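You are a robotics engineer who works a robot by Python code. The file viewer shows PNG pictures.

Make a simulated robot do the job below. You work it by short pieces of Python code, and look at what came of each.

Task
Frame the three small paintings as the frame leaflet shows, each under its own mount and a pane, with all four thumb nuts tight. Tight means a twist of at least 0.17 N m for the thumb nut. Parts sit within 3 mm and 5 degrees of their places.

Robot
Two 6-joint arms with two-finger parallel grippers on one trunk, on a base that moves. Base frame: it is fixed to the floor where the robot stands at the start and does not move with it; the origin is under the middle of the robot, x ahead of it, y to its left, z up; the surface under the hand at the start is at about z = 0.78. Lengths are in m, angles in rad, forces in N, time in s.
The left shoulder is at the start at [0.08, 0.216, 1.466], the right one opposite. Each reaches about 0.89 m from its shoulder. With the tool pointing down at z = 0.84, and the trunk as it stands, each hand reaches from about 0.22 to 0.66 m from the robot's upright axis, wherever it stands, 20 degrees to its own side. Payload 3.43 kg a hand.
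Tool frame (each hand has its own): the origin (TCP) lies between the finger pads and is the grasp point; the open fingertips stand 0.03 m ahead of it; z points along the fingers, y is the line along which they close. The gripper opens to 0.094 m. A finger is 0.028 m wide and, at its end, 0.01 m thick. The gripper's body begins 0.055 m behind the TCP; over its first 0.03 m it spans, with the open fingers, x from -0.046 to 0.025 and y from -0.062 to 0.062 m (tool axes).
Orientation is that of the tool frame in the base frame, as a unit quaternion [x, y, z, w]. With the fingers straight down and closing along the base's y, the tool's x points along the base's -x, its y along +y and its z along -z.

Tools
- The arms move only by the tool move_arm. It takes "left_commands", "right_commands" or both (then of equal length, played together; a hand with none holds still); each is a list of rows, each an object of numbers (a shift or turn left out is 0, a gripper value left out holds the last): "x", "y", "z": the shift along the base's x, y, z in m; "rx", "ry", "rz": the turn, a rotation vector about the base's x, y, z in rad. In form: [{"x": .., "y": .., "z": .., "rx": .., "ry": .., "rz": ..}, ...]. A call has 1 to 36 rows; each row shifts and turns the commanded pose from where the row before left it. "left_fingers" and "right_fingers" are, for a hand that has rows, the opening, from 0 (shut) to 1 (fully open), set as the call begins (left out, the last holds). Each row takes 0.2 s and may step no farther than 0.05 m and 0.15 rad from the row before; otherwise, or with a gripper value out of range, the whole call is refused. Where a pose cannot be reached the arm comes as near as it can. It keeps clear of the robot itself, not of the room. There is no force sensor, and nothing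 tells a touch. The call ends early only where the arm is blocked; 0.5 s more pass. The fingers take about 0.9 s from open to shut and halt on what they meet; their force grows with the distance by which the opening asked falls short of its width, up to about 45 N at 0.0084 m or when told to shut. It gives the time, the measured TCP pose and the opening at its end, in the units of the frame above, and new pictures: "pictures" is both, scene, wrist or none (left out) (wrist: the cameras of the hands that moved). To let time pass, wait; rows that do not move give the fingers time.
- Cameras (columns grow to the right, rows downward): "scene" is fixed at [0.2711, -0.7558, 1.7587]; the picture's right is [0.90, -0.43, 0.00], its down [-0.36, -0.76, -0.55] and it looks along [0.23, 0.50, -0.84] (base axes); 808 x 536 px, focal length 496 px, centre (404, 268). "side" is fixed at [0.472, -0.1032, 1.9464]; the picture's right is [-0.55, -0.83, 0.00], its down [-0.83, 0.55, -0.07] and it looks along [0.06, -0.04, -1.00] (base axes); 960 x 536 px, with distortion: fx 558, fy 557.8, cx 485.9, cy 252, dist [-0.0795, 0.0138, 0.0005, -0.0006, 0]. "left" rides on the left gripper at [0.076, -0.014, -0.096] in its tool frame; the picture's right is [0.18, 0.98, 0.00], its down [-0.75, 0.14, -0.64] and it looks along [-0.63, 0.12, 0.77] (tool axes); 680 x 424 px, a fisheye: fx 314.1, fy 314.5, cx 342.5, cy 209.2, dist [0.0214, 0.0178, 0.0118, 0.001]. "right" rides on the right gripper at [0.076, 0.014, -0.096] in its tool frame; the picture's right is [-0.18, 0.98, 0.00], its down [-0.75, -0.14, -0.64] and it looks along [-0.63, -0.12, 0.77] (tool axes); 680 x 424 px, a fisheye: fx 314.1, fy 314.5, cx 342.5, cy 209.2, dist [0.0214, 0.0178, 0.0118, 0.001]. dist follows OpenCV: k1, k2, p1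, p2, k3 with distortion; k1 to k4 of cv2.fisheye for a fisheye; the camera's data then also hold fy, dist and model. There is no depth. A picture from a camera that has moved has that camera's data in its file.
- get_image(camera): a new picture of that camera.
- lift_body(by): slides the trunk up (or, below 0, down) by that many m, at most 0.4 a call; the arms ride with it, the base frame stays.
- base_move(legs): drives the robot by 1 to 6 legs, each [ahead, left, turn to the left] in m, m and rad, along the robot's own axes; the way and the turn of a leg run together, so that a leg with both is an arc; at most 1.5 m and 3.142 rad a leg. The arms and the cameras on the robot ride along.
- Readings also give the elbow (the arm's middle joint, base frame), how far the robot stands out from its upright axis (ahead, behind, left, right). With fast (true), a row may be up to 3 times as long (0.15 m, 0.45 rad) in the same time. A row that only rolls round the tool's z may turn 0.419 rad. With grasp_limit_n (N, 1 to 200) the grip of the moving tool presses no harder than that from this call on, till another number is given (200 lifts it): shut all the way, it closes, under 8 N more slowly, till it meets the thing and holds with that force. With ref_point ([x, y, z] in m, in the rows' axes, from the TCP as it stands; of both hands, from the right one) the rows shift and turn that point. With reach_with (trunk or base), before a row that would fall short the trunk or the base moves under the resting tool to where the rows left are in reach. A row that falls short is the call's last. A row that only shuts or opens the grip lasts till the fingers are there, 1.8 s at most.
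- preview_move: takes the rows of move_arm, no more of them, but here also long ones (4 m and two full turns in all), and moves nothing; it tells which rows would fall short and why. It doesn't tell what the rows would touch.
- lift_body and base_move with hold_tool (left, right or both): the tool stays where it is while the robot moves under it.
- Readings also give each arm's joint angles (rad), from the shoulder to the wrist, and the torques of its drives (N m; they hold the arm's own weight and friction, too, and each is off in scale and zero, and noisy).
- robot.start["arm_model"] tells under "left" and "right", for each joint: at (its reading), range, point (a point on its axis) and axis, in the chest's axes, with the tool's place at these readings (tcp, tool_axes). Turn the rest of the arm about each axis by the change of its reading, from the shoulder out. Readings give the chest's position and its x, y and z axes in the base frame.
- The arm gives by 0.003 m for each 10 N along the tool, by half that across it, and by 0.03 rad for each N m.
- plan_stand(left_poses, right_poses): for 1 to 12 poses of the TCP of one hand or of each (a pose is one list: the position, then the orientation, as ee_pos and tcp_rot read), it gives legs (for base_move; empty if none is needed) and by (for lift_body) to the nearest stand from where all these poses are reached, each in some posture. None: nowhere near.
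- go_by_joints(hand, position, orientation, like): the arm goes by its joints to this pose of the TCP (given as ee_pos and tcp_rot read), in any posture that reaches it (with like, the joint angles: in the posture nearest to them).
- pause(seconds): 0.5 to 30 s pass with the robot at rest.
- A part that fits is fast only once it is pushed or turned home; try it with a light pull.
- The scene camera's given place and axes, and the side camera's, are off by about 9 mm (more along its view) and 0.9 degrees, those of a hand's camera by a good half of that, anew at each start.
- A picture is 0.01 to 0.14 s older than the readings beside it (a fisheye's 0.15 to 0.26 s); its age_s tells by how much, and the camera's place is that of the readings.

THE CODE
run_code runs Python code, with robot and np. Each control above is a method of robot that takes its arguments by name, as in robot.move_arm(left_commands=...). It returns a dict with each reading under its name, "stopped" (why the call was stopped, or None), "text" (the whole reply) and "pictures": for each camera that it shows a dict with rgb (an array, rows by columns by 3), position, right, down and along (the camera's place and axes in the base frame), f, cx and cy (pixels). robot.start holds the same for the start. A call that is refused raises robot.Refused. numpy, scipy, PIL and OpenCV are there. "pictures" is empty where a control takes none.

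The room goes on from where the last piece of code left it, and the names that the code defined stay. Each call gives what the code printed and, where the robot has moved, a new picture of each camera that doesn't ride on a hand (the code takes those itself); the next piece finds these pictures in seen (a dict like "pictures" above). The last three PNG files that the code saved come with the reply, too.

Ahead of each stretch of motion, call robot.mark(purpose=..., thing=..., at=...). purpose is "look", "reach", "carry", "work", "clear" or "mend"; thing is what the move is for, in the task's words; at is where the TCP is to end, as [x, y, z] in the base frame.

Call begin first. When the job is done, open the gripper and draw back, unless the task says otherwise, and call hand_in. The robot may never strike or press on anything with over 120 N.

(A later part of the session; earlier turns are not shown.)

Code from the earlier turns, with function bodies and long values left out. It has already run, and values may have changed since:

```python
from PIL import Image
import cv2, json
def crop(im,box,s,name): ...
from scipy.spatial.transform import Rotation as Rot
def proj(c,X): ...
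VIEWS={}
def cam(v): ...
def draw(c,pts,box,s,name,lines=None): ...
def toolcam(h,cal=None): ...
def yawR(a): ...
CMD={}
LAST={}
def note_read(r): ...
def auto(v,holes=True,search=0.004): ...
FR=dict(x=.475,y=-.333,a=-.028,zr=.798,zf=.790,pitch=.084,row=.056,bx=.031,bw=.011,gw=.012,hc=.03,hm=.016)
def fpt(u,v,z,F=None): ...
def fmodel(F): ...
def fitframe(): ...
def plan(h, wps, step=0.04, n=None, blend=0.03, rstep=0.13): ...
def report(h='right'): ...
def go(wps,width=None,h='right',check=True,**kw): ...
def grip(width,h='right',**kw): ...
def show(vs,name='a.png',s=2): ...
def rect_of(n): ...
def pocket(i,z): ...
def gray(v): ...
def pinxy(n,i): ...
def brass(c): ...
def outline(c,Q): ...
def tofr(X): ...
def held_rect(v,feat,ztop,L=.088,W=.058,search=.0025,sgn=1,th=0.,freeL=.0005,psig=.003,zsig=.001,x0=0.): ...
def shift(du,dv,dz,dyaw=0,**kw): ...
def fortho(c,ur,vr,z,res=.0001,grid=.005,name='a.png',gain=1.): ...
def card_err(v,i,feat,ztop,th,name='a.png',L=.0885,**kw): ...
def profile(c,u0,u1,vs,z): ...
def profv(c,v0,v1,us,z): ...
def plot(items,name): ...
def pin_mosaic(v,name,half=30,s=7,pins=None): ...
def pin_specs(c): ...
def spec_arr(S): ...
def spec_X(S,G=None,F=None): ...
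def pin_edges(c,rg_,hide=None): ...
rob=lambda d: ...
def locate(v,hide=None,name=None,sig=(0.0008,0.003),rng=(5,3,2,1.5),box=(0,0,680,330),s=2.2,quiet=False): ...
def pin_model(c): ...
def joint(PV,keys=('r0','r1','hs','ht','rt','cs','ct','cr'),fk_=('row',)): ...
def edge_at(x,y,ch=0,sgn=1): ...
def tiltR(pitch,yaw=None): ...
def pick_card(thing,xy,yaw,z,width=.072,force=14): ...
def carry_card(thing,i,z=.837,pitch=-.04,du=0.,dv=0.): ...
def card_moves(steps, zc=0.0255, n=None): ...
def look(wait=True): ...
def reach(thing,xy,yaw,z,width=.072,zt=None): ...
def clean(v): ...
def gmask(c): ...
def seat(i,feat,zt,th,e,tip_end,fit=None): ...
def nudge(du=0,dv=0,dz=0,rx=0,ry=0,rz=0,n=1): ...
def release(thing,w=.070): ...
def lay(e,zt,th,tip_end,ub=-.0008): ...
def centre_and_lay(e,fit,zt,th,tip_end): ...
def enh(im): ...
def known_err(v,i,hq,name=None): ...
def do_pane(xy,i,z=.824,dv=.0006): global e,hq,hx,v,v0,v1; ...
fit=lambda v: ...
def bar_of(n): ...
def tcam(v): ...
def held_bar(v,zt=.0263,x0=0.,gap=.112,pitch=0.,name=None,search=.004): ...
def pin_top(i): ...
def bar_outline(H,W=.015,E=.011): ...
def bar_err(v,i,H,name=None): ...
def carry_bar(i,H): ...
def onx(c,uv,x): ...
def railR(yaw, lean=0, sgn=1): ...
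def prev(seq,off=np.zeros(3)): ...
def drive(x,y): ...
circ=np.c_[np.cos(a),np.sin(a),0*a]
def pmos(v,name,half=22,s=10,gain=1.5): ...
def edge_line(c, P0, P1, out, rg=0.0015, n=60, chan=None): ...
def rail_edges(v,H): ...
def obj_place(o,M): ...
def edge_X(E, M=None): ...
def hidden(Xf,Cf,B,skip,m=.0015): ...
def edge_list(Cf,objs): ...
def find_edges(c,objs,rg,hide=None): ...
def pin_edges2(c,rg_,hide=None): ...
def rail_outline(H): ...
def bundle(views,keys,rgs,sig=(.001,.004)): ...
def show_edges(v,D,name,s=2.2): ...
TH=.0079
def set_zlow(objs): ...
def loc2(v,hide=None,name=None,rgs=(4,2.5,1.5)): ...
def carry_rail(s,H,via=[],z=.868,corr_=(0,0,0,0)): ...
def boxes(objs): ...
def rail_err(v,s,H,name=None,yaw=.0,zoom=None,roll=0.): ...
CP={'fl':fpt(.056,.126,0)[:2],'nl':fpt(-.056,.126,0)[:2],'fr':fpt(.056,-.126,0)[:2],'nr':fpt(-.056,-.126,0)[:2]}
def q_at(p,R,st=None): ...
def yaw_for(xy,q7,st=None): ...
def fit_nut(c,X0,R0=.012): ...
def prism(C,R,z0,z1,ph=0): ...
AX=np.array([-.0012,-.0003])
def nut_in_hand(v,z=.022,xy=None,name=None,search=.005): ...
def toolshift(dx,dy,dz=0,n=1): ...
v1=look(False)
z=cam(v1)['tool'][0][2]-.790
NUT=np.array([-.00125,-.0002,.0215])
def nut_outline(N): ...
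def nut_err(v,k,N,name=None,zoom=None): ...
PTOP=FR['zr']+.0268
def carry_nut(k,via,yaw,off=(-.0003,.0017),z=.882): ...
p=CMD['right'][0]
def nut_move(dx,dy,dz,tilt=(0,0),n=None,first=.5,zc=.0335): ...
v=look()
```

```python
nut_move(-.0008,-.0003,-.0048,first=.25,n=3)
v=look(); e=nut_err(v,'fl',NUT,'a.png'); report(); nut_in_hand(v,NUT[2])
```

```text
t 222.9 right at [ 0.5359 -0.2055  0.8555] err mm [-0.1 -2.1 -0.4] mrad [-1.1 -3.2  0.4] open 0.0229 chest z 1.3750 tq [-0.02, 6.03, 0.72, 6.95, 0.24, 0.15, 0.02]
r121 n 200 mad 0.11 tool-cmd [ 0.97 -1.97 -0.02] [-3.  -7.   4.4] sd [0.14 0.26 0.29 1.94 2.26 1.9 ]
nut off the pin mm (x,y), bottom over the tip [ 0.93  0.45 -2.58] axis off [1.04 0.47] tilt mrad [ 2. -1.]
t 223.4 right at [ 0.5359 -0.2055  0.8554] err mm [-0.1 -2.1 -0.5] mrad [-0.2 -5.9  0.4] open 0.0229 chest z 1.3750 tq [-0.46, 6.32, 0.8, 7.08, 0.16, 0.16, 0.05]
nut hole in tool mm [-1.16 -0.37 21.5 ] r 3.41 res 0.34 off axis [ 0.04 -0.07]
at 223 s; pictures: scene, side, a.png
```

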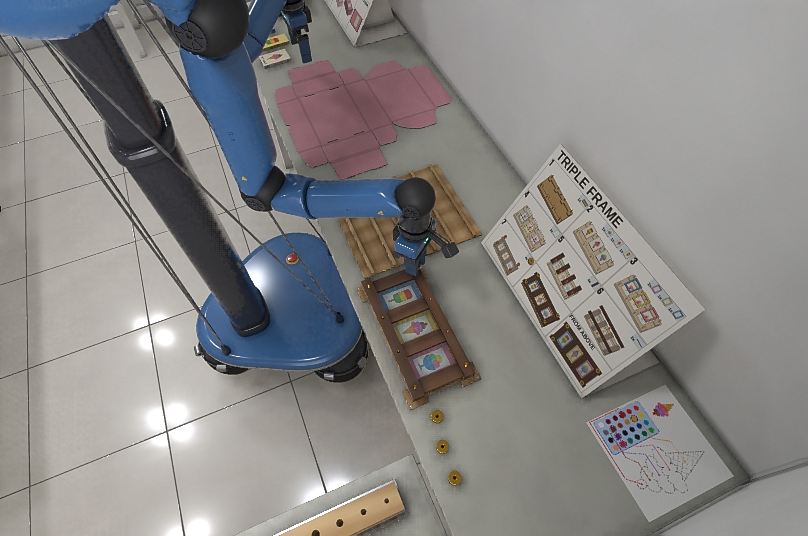

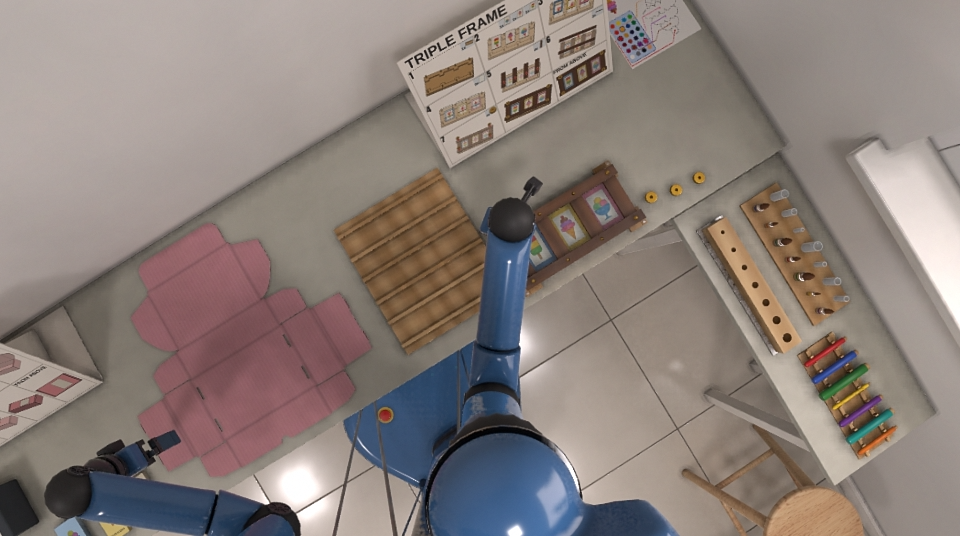

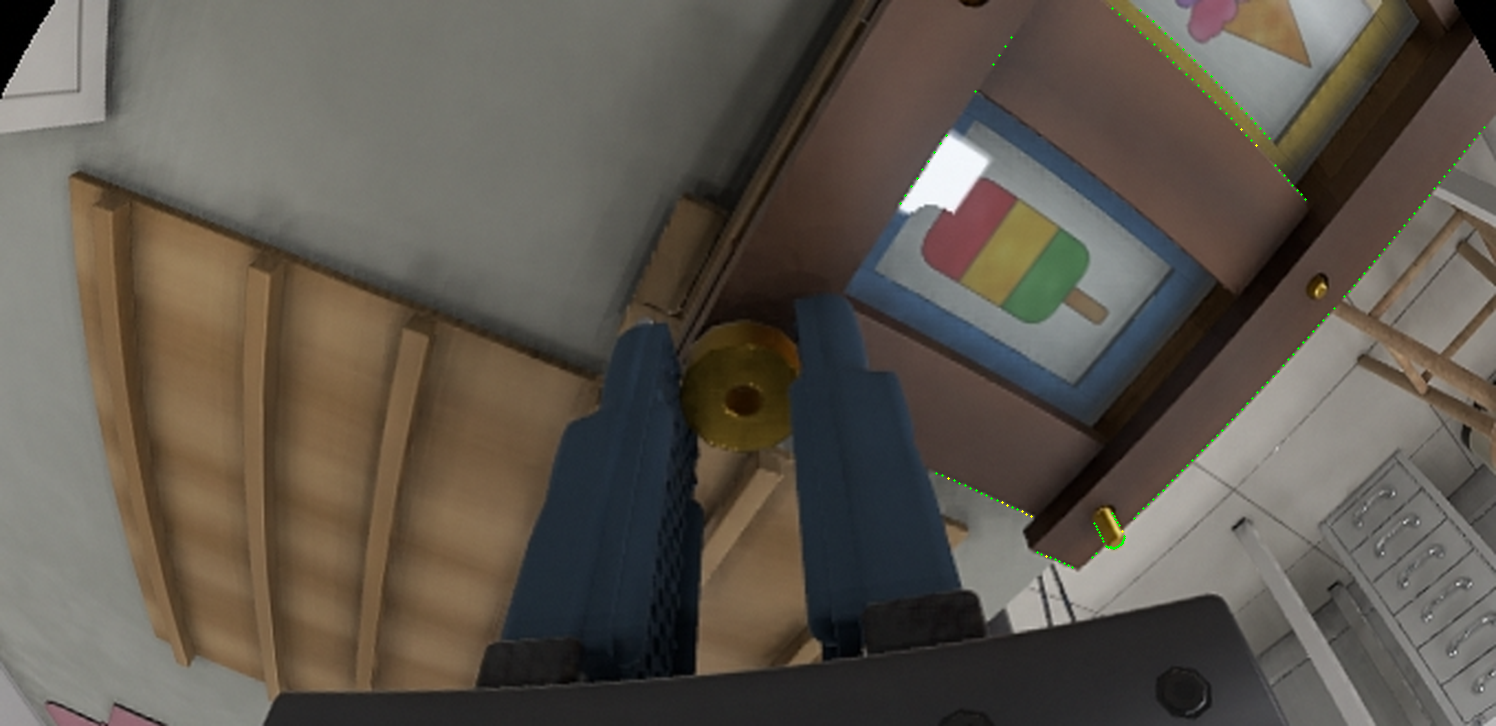

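```python
def tq(n=6):
    T_=[LAST['right_joint torques']]
    for i in range(n):
        r=robot.get_image(camera='right')
        if 'right_joint torques' in r: T_.append(r['right_joint torques'])
    T_=np.array(T_); return T_.mean(0),T_.std(0),len(T_)
robot.mark(purpose='work',thing='a thumb nut',at=[CP['fl'][0],CP['fl'][1],.848])
nut_move(-.0005,-.0004,-.0022,first=.25,n=2)
v=look(); e=nut_err(v,'fl',NUT); report(); nut_in_hand(v,NUT[2]); print(tq())
```

```text
t 224.5 right at [ 0.535  -0.2041  0.8528] err mm [-0.5 -0.3 -0.9] mrad [-1.1 -3.2  0.4] open 0.0223 chest z 1.3750 tq [-0.64, 7.09, 0.83, 7.64, -0.14, -0.04, 0.09]
r122 n 207 mad 0.15 tool-cmd [ 1.18 -1.97 -0.76] [-4.1 -7.   6.5] sd [0.12 0.26 0.29 1.95 2.22 1.92]
nut off the pin mm (x,y), bottom over the tip [ 0.63  0.01 -5.52] axis off [0.74 0.03] tilt mrad [ 2.  -2.1]
t 225.0 right at [ 0.535  -0.2041  0.8528] err mm [-0.5 -0.3 -0.9] mrad [-1.1 -3.2  0.4] open 0.0223 chest z 1.3750 tq [-0.08, 7.19, 0.79, 7.65, -0.04, 0.14, 0.05]
nut hole in tool mm [-1.47 -0.32 21.5 ] r 3.36 res 0.36 off axis [-0.27 -0.02]
(array([-0.08,  7.19,  0.79,  7.65, -0.04,  0.14,  0.05]), array([0., 0., 0., 0., 0., 0., 0.]), 1)
at 225 s; pictures: scene, side
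```

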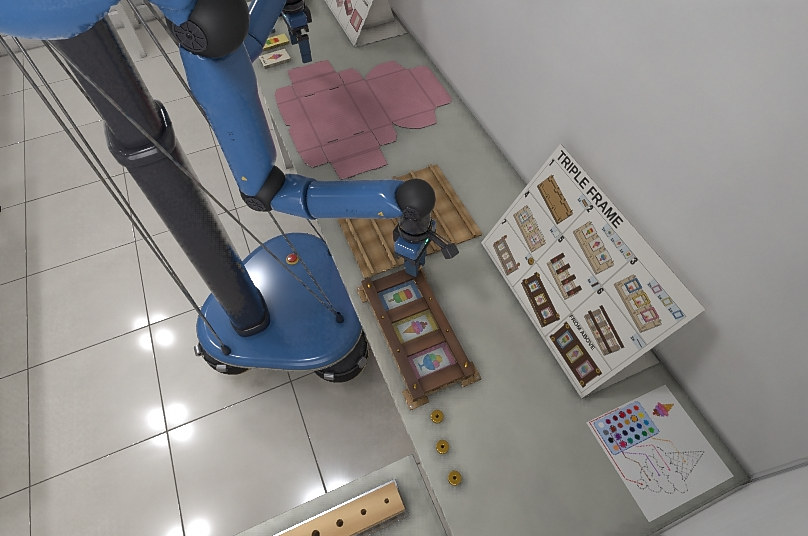

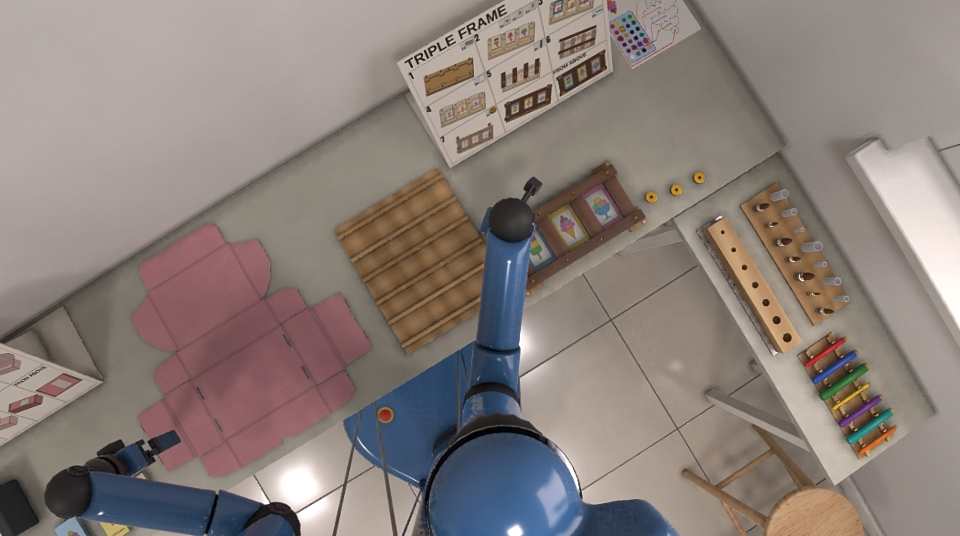

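```python
def roll(ang,dz=0.,width=None,step=.40,ease=True,**kw):
    # ang>0: clockwise seen from above; the hand sinks by -dz meanwhile
    p,R=CMD['right']; a=R.apply([0,0,1.]); n=max(1,int(np.ceil(abs(ang)/step)))
    w=np.ones(n)
    if ease and n>=3:
        while True:
            w=np.ones(n); w[0]=.55; w[-1]=.45
            if abs(ang)/w.sum()<=step: break
            n+=1
    w/=w.sum()
    rows=[dict(zip(['x','y','z','rx','ry','rz'],map(float,np.r_[0,0,dz*k,a*ang*k]))) for k in w]
    if width is not None: kw['right_fingers']=float(np.clip(width/.094,0,1))
    r=robot.move_arm(right_commands=rows,**kw); CMD['right']=(p+[0,0,dz],Rot.from_rotvec(a*ang)*R); note_read(r); report(); print('q7',LAST['right_joint angles'][6])
    if r['stopped']: raise RuntimeError(r['text'])
    return r
VN0=v; print(LAST['right_joint angles'])
try:
    roll(np.pi,-.0010)
except robot.Refused as ex:
    print('refused',ex)
```

```text
[0.682, -0.141, 0.0, 1.974, 0.0, -1.833, -2.883]
t 227.2 right at [ 0.5352 -0.2045  0.8525] err mm [-0.3 -0.7 -0.2] mrad [3.4 1.2 0.3] open 0.0223 chest z 1.3750 tq [0.84, 6.8, 0.81, 6.83, -0.71, 0.21, 0.09]
q7 0.255
at 227 s; pictures: scene, side
```

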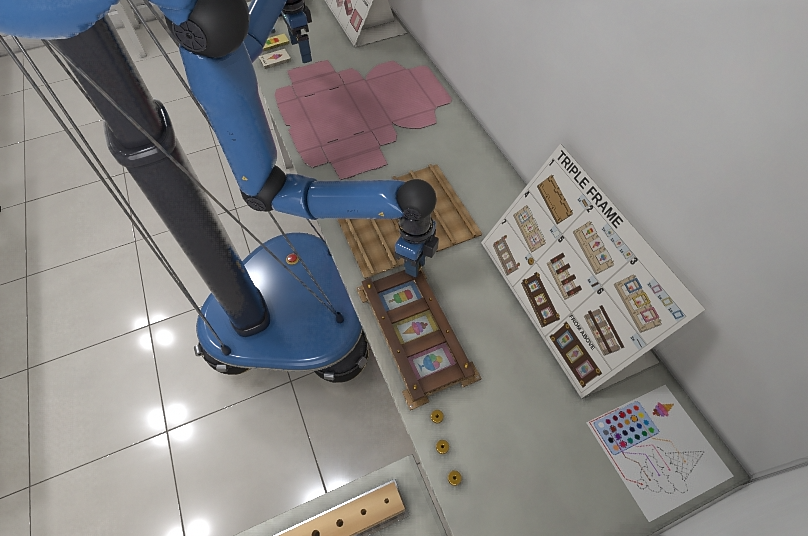

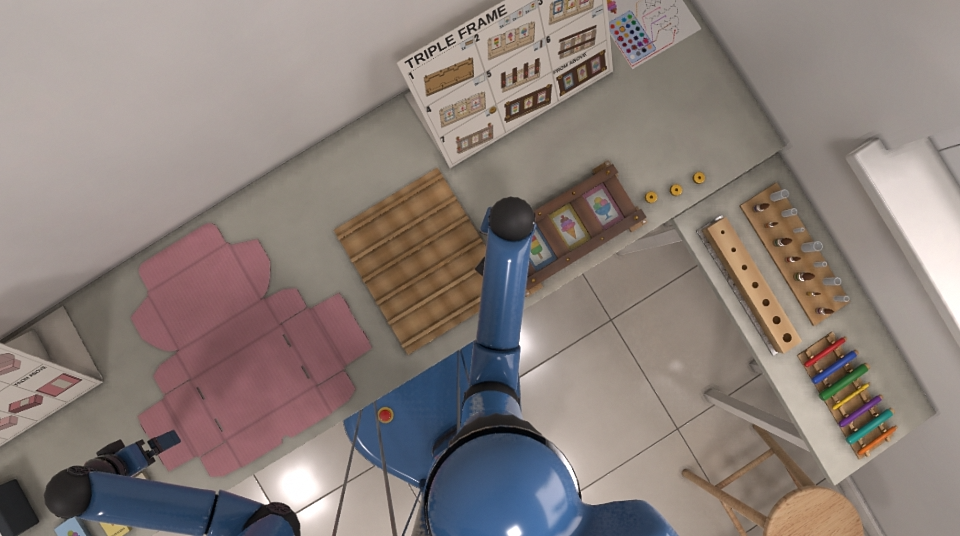

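```python
v=look(); report(); VN1=v; C=nut_in_hand(v,NUT[2],name='b.png'); e=nut_err(v,'fl',NUT,'a.png'); print(LAST['right_joint angles'])
```

```text
t 227.7 right at [ 0.5352 -0.2045  0.8525] err mm [-0.3 -0.7 -0.2] mrad [3.4 1.2 0.3] open 0.0222 chest z 1.3750 tq [0.8, 6.78, 0.84, 6.84, -0.65, 0.27, 0.05]
nut hole in tool mm [-1.43 -0.34 21.5 ] r 3.19 res 0.07 off axis [-0.23 -0.04]
r123 n 268 mad 0.18 tool-cmd [-0.34  0.44 -0.76] [ 0.5 -4.   7.4] sd [0.25 0.14 0.27 1.22 2.41 1.  ]
nut off the pin mm (x,y), bottom over the tip [ 0.18  0.33 -6.52] axis off [0.07 0.31] tilt mrad [-1.   2.5]
[0.688, -0.136, 0.0, 1.965, 0.0, -1.84, 0.257]
at 228 s; pictures: scene, side, b.png, a.png
```

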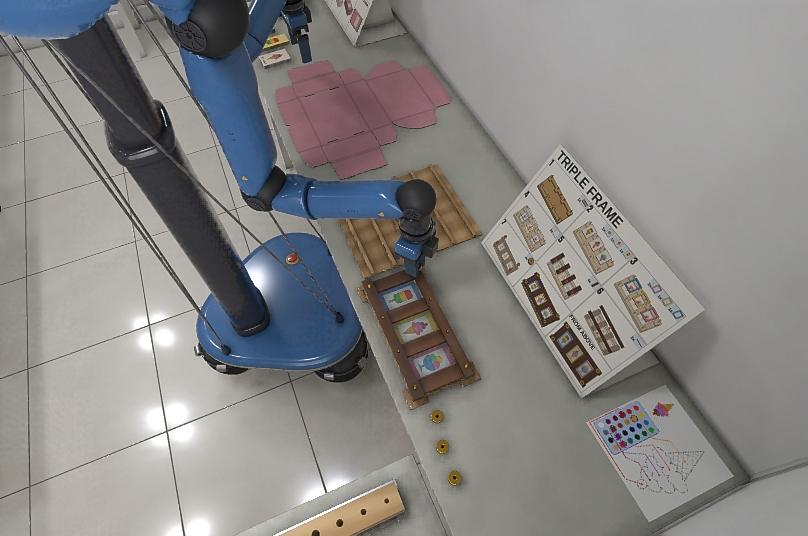

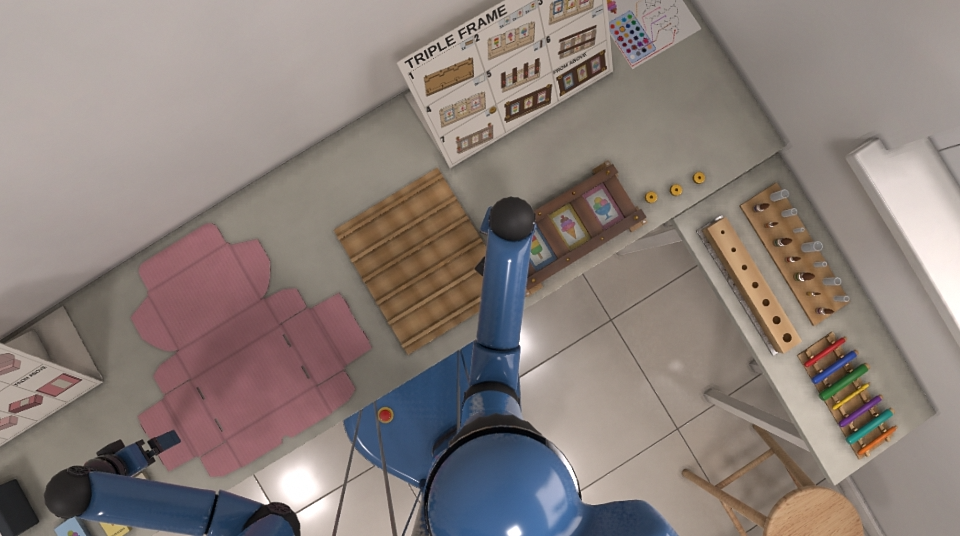

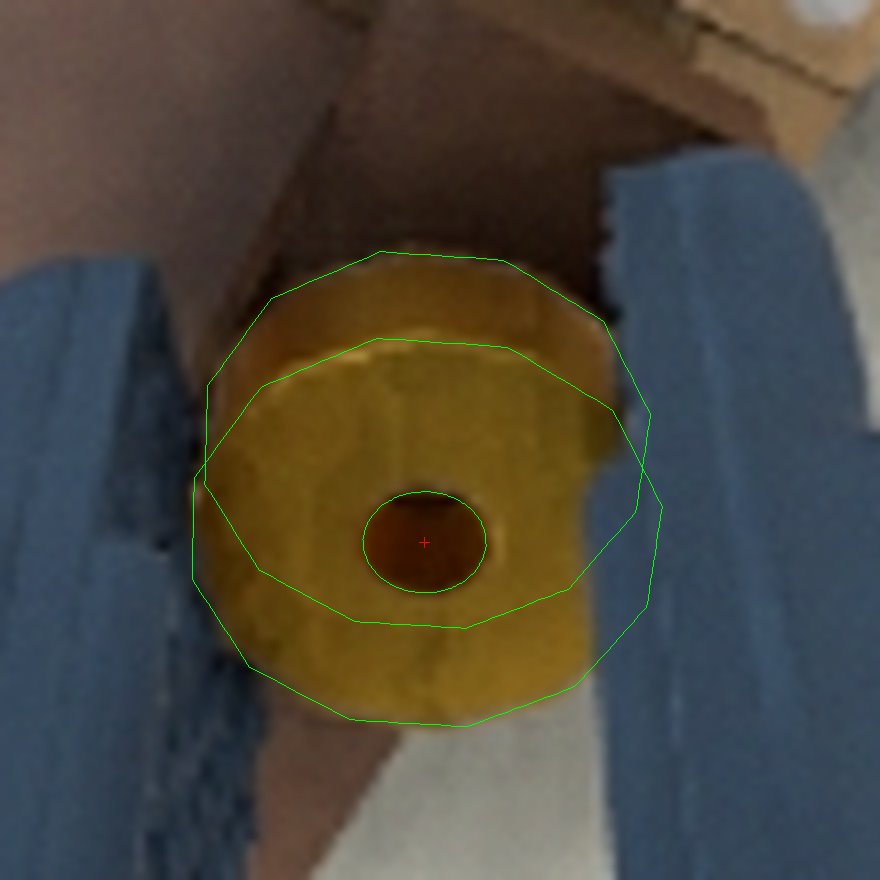

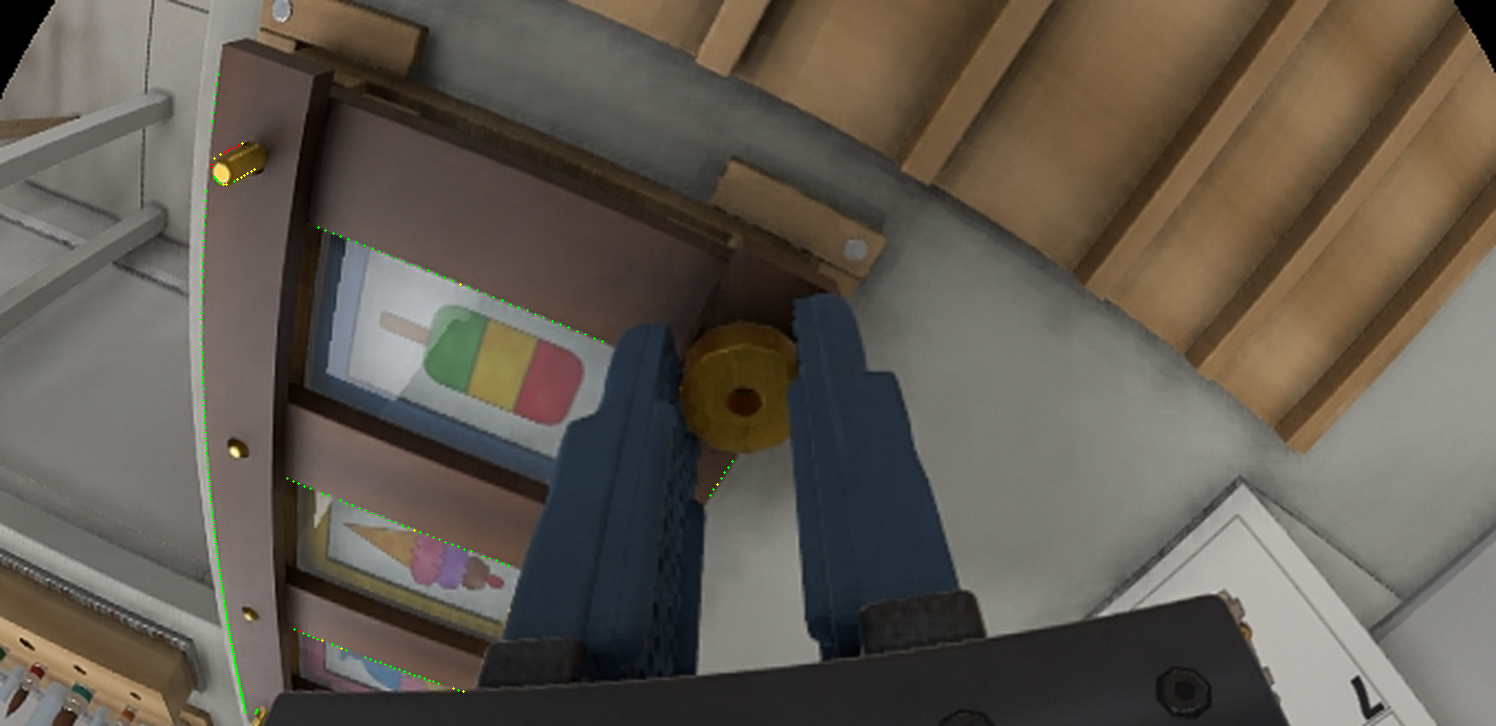

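```python
roll(2.88-LAST['right_joint angles'][6],-.0005)
v=look(); report(); VN2=v; C=nut_in_hand(v,NUT[2],name='b.png'); e=nut_err(v,'fl',NUT,'a.png'); print(LAST['right_joint angles'])
```

```text
t 229.6 right at [ 0.5344 -0.2061  0.851 ] err mm [-1.1 -2.3 -1.2] mrad [ 1.5 -7.8 -3.1] open 0.0222 chest z 1.3750 tq [-0.17, 5.75, 0.78, 6.74, 0.09, 0.03, 0.08]
q7 2.878
t 230.1 right at [ 0.5345 -0.206   0.851 ] err mm [-1.  -2.2 -1.2] mrad [ 1.5 -7.8 -1.1] open 0.0222 chest z 1.3750 tq [-0.4, 6.05, 0.66, 6.64, 0.17, 0.05, 0.0]
nut hole in tool mm [-1.41 -0.2  21.5 ] r 3.41 res 0.19 off axis [-0.21  0.1 ]
r124 n 195 mad 0.12 tool-cmd [ 1.73 -1.71 -0.59] [-0.5 -8.7  0.4] sd [0.19 0.2  0.29 1.4  1.33 1.42]
nut off the pin mm (x,y), bottom over the tip [ 0.76 -0.02 -6.85] axis off [0.85 0.05] tilt mrad [3.7 1.5]
[0.693, -0.141, 0.0, 1.97, 0.005, -1.831, 2.876]
at 230 s; pictures: scene, side, b.png, a.png
```

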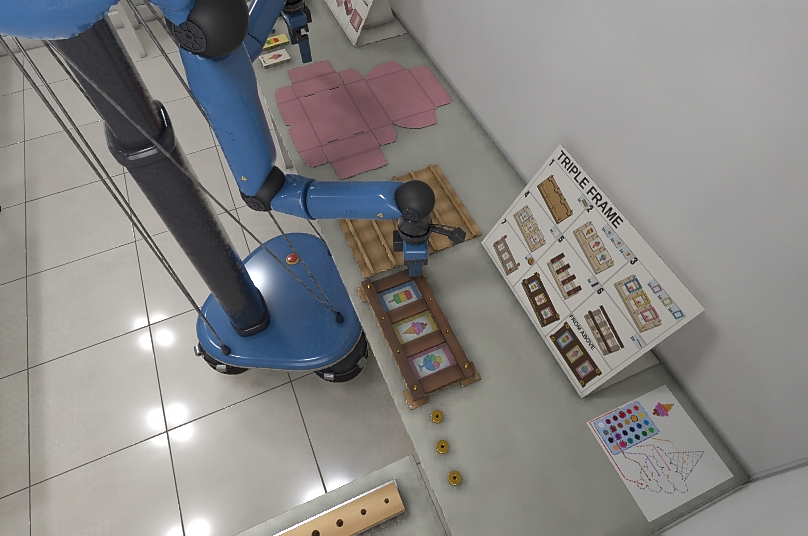

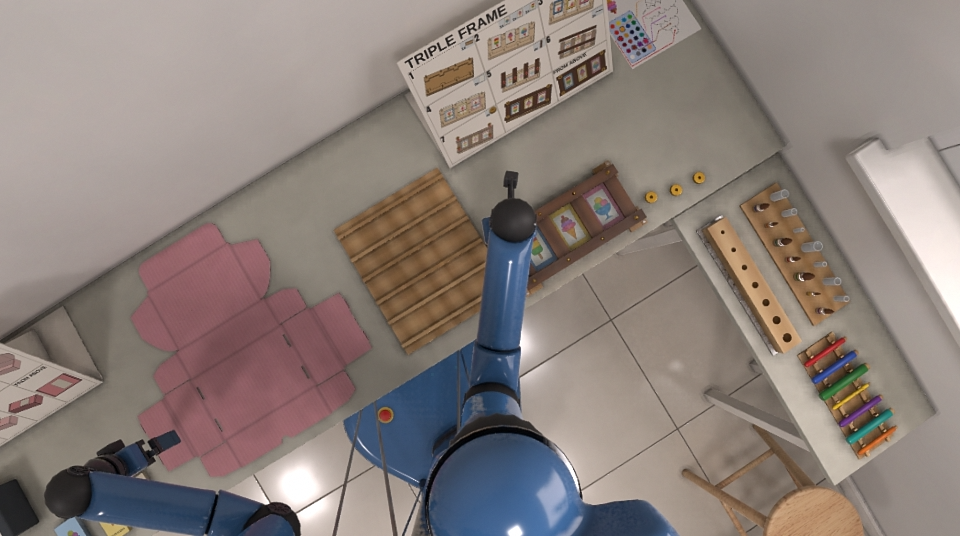

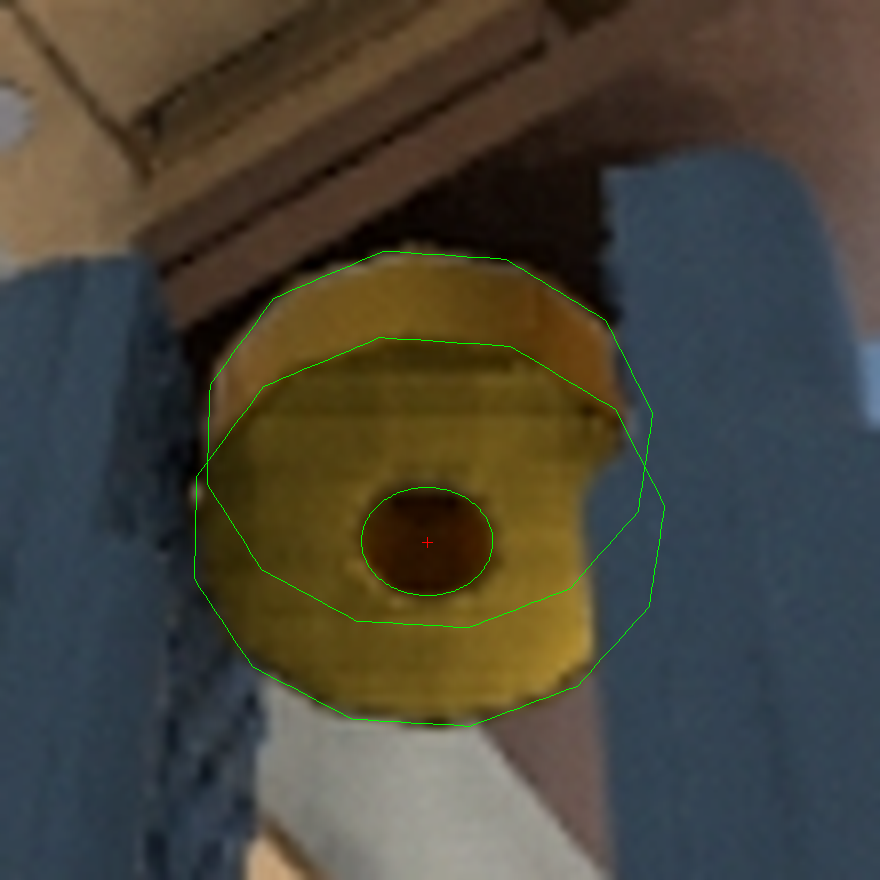

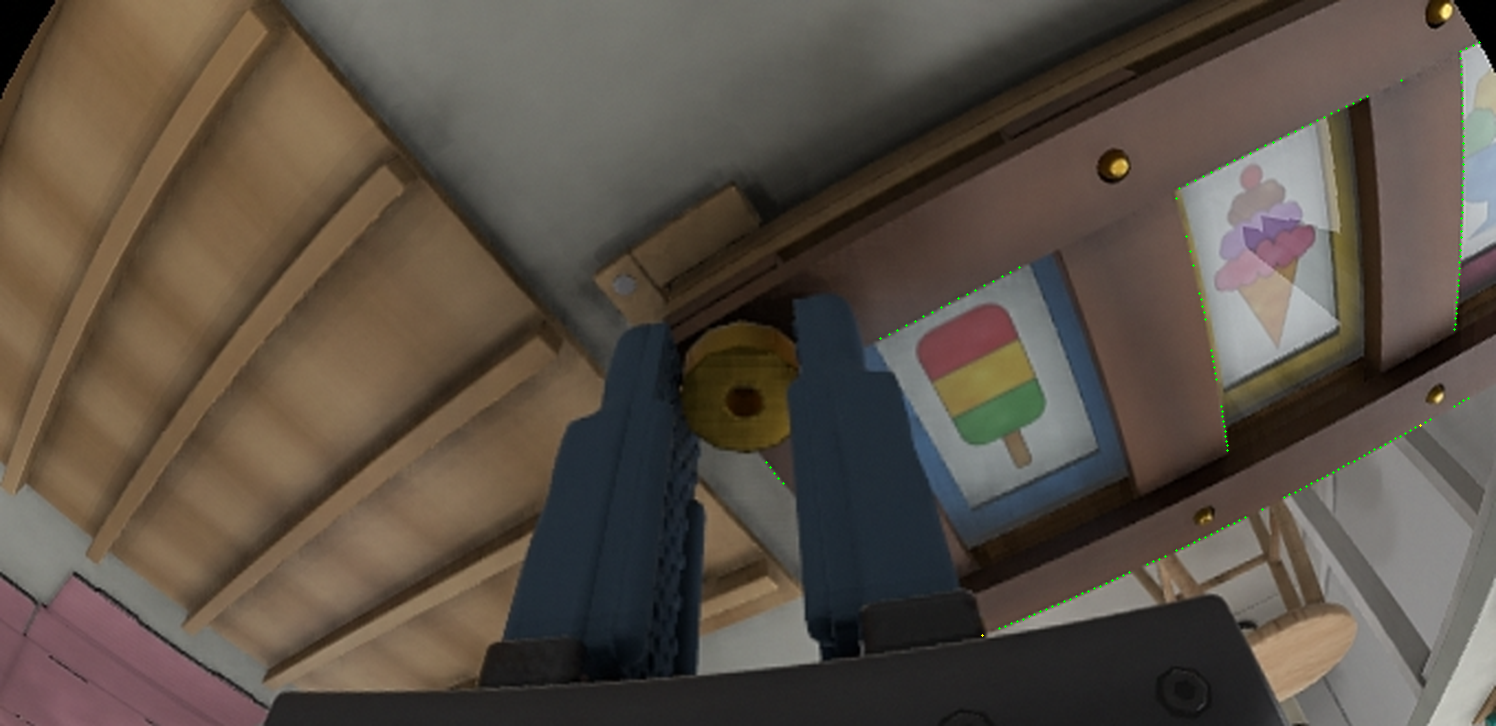

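```python
def stroke(ang,dz=0.,width=None,step=.41,dxy=(0,0),**kw):
    # first the fingers, then the turn; ang>0 is clockwise seen from above
    p,R=CMD['right']; a=R.apply([0,0,1.]); n=max(1,int(np.ceil(abs(ang)/step)))
    while True:
        w=np.ones(n)
        if n>=3: w[0]=.6; w[-1]=.45
        if abs(ang)/w.sum()<=step: break
        n+=1
    w/=w.sum(); d=np.r_[dxy,dz]
    rows=[dict(zip(['x','y','z','rx','ry','rz'],map(float,np.r_[d*k,a*ang*k]))) for k in w]
    if width is not None: kw['right_fingers']=float(np.clip(width/.094,0,1)); rows=[{}]+rows
    r=robot.move_arm(right_commands=rows,**kw); CMD['right']=(p+d,Rot.from_rotvec(a*ang)*R); note_read(r); report(); print('q7',LAST['right_joint angles'][6])
    if r['stopped']: raise RuntimeError(r['text'])
    return r
SW=11*np.pi/6
stroke(-SW,.0008,width=.034)
v=look(); report(); VN3=v; c=loc2(v,nut_outline(NUT),'a.png'); tp,tR=c['tool']
print('pin axis in the tool at z=22.3',np.round(tR.inv().apply(np.r_[CP['fl'],tp[2]-.0223]-tp)*1e3,2),'tool z',tp[2]); C=nut_in_hand(v,.0223,name='b.png')
```

```text
t 234.1 right at [ 0.535  -0.2045  0.8527] err mm [-0.5 -0.7 -0.3] mrad [-0.2 -5.9  5.4] open 0.0335 chest z 1.3750 tq [0.39, 5.93, 0.81, 7.3, 0.04, 0.2, 0.05]
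q7 -2.887
t 234.6 right at [ 0.535  -0.2046  0.8527] err mm [-0.5 -0.8 -0.3] mrad [-3.8 -4.1  2.7] open 0.0335 chest z 1.3750 tq [-0.11, 5.92, 0.87, 6.93, -0.1, 0.1, 0.09]
r125 n 208 mad 0.12 tool-cmd [ 1.67 -1.88 -0.31] [-3.2 -5.6  5.7] sd [0.11 0.25 0.3  1.88 2.2  1.83]
pin axis in the tool at z=22.3 [-1.76  0.77 22.3 ] tool z 0.8526893718923414
nut hole in tool mm [-1.26  0.52 22.3 ] r 3.29 res 0.13 off axis [-0.06  0.82]
at 235 s; pictures: scene, side, a.png, b.png
```

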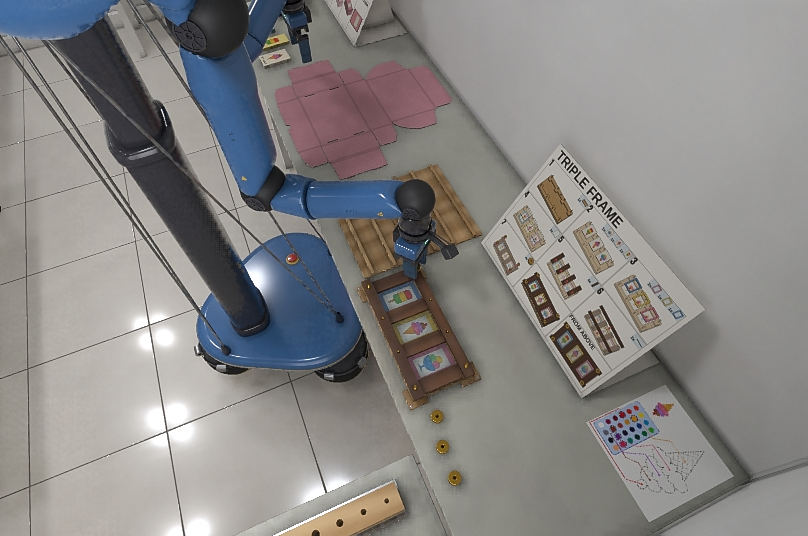

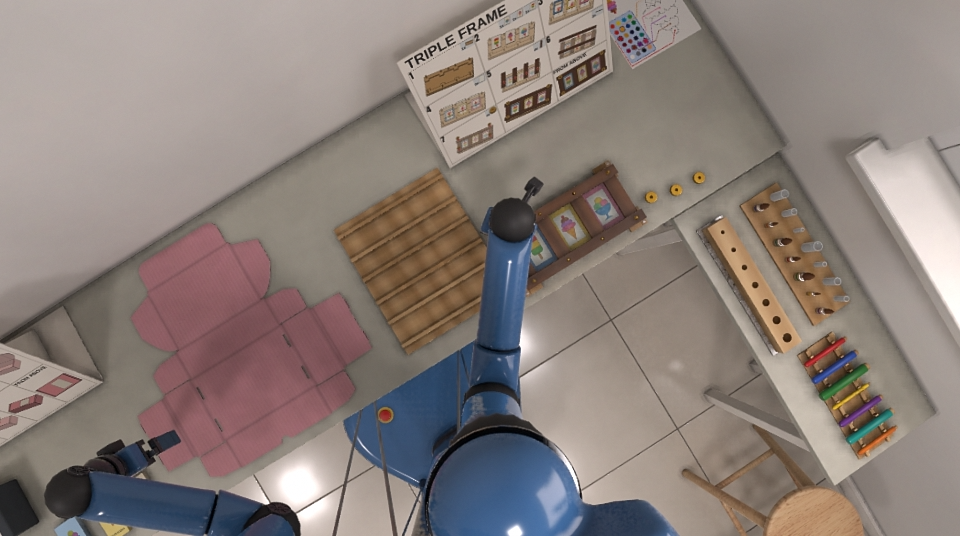

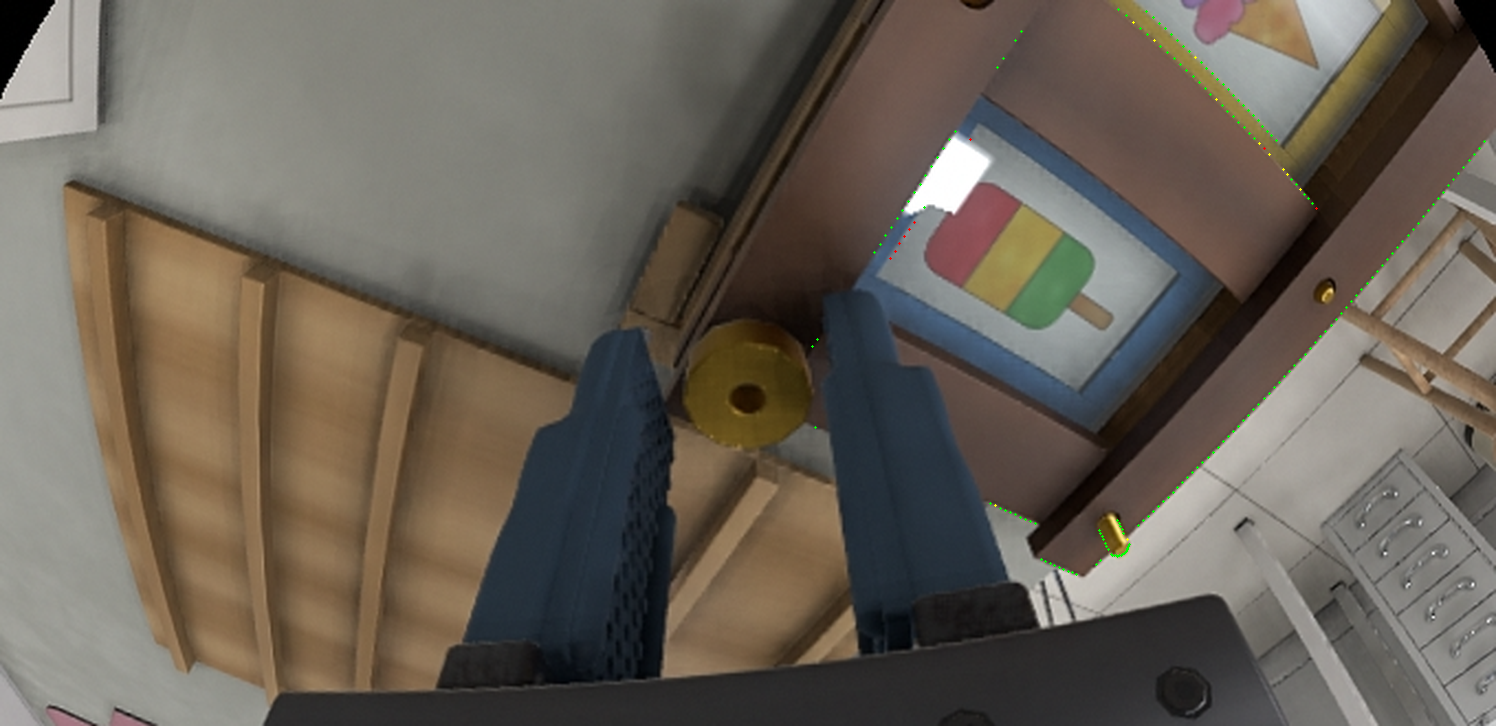

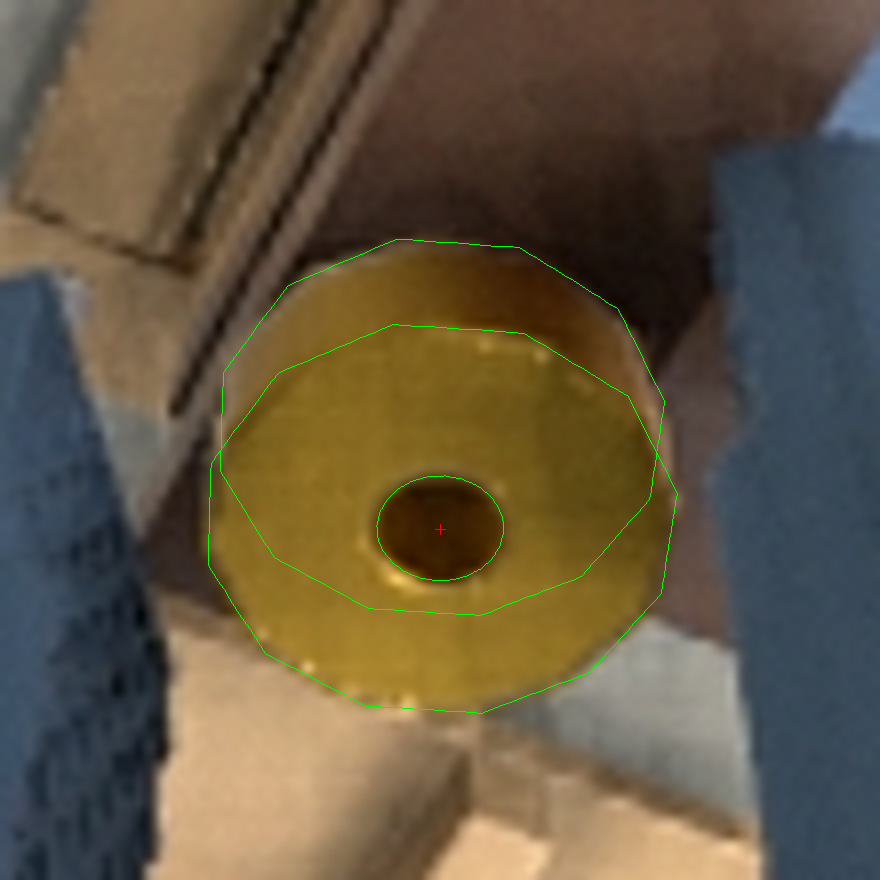

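```python
def nut_state(v,k,zguess=.0223,name=None):
    c=loc2(v,nut_outline(NUT),name); tp,tR=c['tool']; C=nut_in_hand(v,zguess)
    # the nut's top lies on the pin's axis: its height follows from the ray through the hole
    d=tR.apply(C)+tp-c['position']; t=((CP[k]-c['position'][:2])@d[:2])/(d[:2]@d[:2]); X=c['position']+t*d
    print('nut top by the ray %.4f, if held at the guess %.4f; seated would be %.4f; lateral miss %.2f mm'%(X[2],(tp+tR.apply(C))[2],FR['zr']+2*TH+.012,np.linalg.norm(X[:2]-CP[k])*1e3))
    return X
stroke(SW,-.0014,width=0,dxy=(-.0004,-.0003),grasp_limit_n=12)
v=look(); report(); X=nut_state(v,'fl'); crop(np.clip(VIEWS[v][0]['rgb']*1.6,0,255).astype(np.uint8),(285,115,395,225),6,'b.png')
```

```text
t 239.4 right at [ 0.5344 -0.205   0.8527] err mm [-0.7 -0.9  1.1] mrad [ 2.7 -1.9 -3.1] open 0.0227 chest z 1.3750 tq [-0.65, 7.29, 0.74, 6.75, -0.1, 0.44, 0.08]
q7 2.882
t 239.9 right at [ 0.5345 -0.205   0.8527] err mm [-0.6 -0.9  1.1] mrad [ 2.8 -1.9 -1.1] open 0.0227 chest z 1.3750 tq [-0.28, 7.32, 0.73, 6.99, -0.06, 0.5, 0.02]
r126 n 196 mad 0.10 tool-cmd [ 1.64 -1.09  0.55] [ 1.4 -3.6  3. ] sd [0.19 0.21 0.29 1.44 1.33 1.48]
nut hole in tool mm [-0.17 -0.02 22.3 ] r 3.46 res 0.25 off axis [1.03 0.28]
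nut top by the ray 0.8284, if held at the guess 0.8299; seated would be 0.8260; lateral miss 0.36 mm
at 240 s; pictures: scene, side, b.png
```

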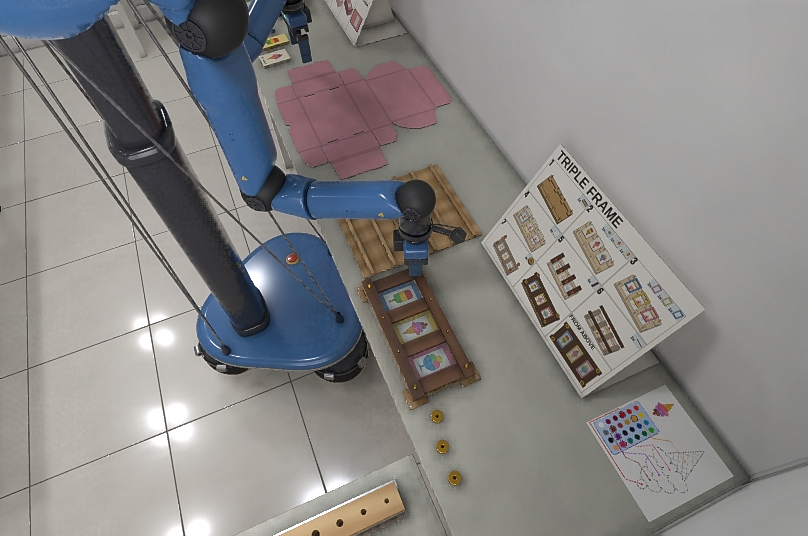

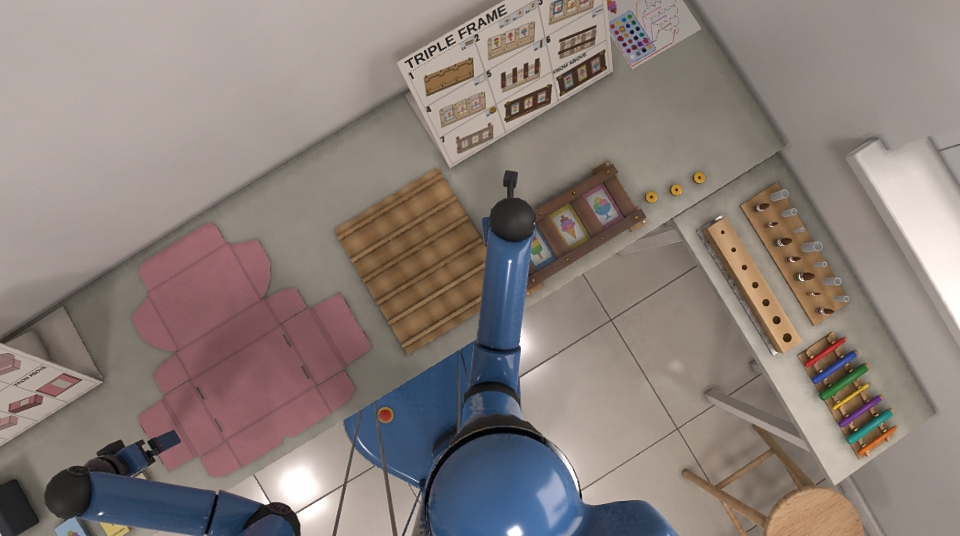

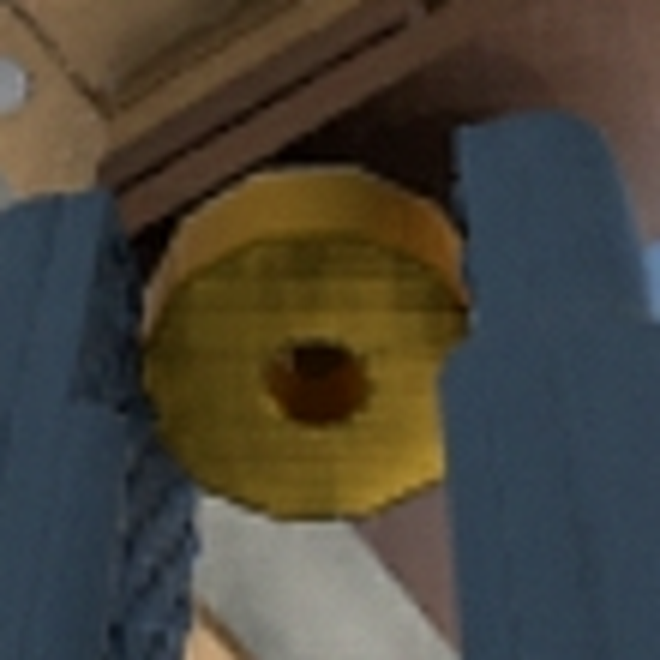

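```python
VN4=v
for w in(VN0,VN1,VN2,VN3,VN4): nut_state(w,'fl')
def strip(vs,name='a.png',box=(295,130,385,220),s=6,gain=1.8):
    Image.fromarray(np.hstack([np.array(Image.fromarray(np.clip(VIEWS[w][0]['rgb']*gain,0,255).astype(np.uint8)).crop(box).resize((int((box[2]-box[0])*s),int((box[3]-box[1])*s)),Image.LANCZOS)) for w in vs])).save(name)
strip([VN2,VN3,VN4])
```

```text
r122 n 208 mad 0.19 tool-cmd [ 1.18 -1.98 -0.7 ] [-4.1 -7.4  6.5] sd [0.13 0.26 0.29 1.93 2.19 1.92]
nut hole in tool mm [-2.01 -0.43 22.3 ] r 3.38 res 0.36 off axis [-0.81 -0.13]
nut top by the ray 0.8315, if held at the guess 0.8307; seated would be 0.8260; lateral miss 0.65 mm
r123 n 268 mad 0.17 tool-cmd [-0.34  0.45 -0.75] [ 0.5 -4.   7.5] sd [0.25 0.14 0.27 1.22 2.41 1.  ]
nut hole in tool mm [-1.97 -0.45 22.3 ] r 3.21 res 0.08 off axis [-0.77 -0.15]
nut top by the ray 0.8304, if held at the guess 0.8296; seated would be 0.8260; lateral miss 0.20 mm
r124 n 195 mad 0.11 tool-cmd [ 1.72 -1.7  -0.6 ] [-0.5 -8.7  0.5] sd [0.19 0.2  0.29 1.4  1.33 1.42]
nut hole in tool mm [-1.96 -0.3  22.3 ] r 3.43 res 0.19 off axis [-0.76 -0.  ]
nut top by the ray 0.8295, if held at the guess 0.8293; seated would be 0.8260; lateral miss 0.35 mm
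r125 n 208 mad 0.10 tool-cmd [ 1.68 -1.86 -0.3 ] [-3.3 -5.7  5.8] sd [0.11 0.25 0.3  1.88 2.19 1.82]
nut hole in tool mm [-1.26  0.52 22.3 ] r 3.29 res 0.13 off axis [-0.06  0.82]
nut top by the ray 0.8298, if held at the guess 0.8304; seated would be 0.8260; lateral miss 0.35 mm
r126 n 197 mad 0.11 tool-cmd [ 1.62 -1.07  0.53] [ 1.3 -3.5  3.1] sd [0.19 0.21 0.29 1.43 1.34 1.47]
nut hole in tool mm [-0.17 -0.02 22.3 ] r 3.46 res 0.25 off axis [1.03 0.28]
nut top by the ray 0.8284, if held at the guess 0.8298; seated would be 0.8260; lateral miss 0.36 mm
at 240 s; pictures: a.png
```

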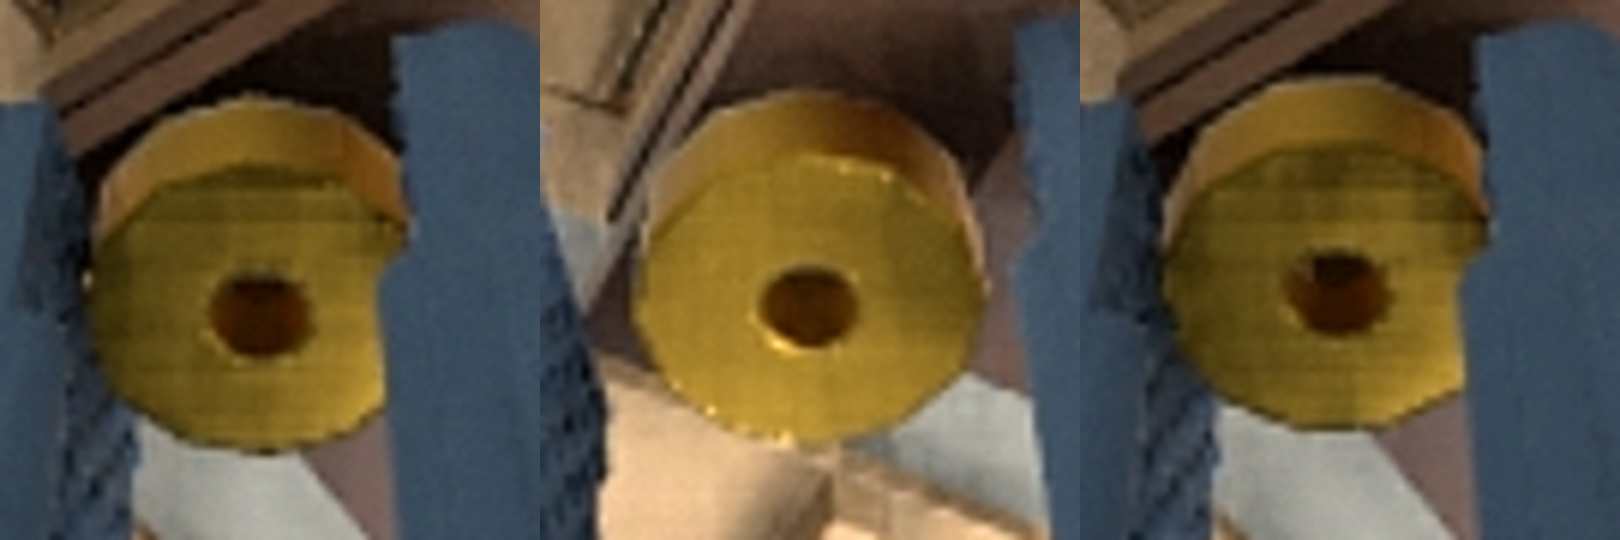

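```python
stroke(-SW,-.0003,width=.032)
stroke(SW,-.0013,width=0,grasp_limit_n=10)
v=look(); report(); X=nut_state(v,'fl'); VN5=v; strip([VN2,VN4,VN5])
```

```text
t 243.9 right at [ 0.5344 -0.2047  0.8528] err mm [-0.7 -0.6  1.5] mrad [-2.  -0.5  0.9] open 0.0318 chest z 1.3750 tq [-0.43, 6.3, 0.94, 7.12, -0.12, 0.15, 0.06]
q7 -2.88
t 248.1 right at [ 0.535  -0.2053  0.8504] err mm [-0.1 -1.2  0.4] mrad [ 7.8 -7.1  1.2] open 0.0228 chest z 1.3750 tq [0.36, 6.55, 0.71, 6.73, -0.56, 0.12, 0.14]
q7 2.875
t 248.6 right at [ 0.5349 -0.2053  0.8504] err mm [-0.2 -1.2  0.4] mrad [ 7.8 -7.1  1.2] open 0.0228 chest z 1.3750 tq [0.88, 6.77, 0.74, 6.89, -0.53, 0.26, -0.01]
r127 n 193 mad 0.13 tool-cmd [ 2.21 -1.35  0.52] [ 5.  -5.6  4.4] sd [0.19 0.2  0.29 1.43 1.31 1.47]
nut hole in tool mm [-1.04 -0.19 22.3 ] r 3.65 res 0.20 off axis [0.16 0.11]
nut top by the ray 0.8272, if held at the guess 0.8282; seated would be 0.8260; lateral miss 0.56 mm
at 249 s; pictures: scene, side, a.png
```

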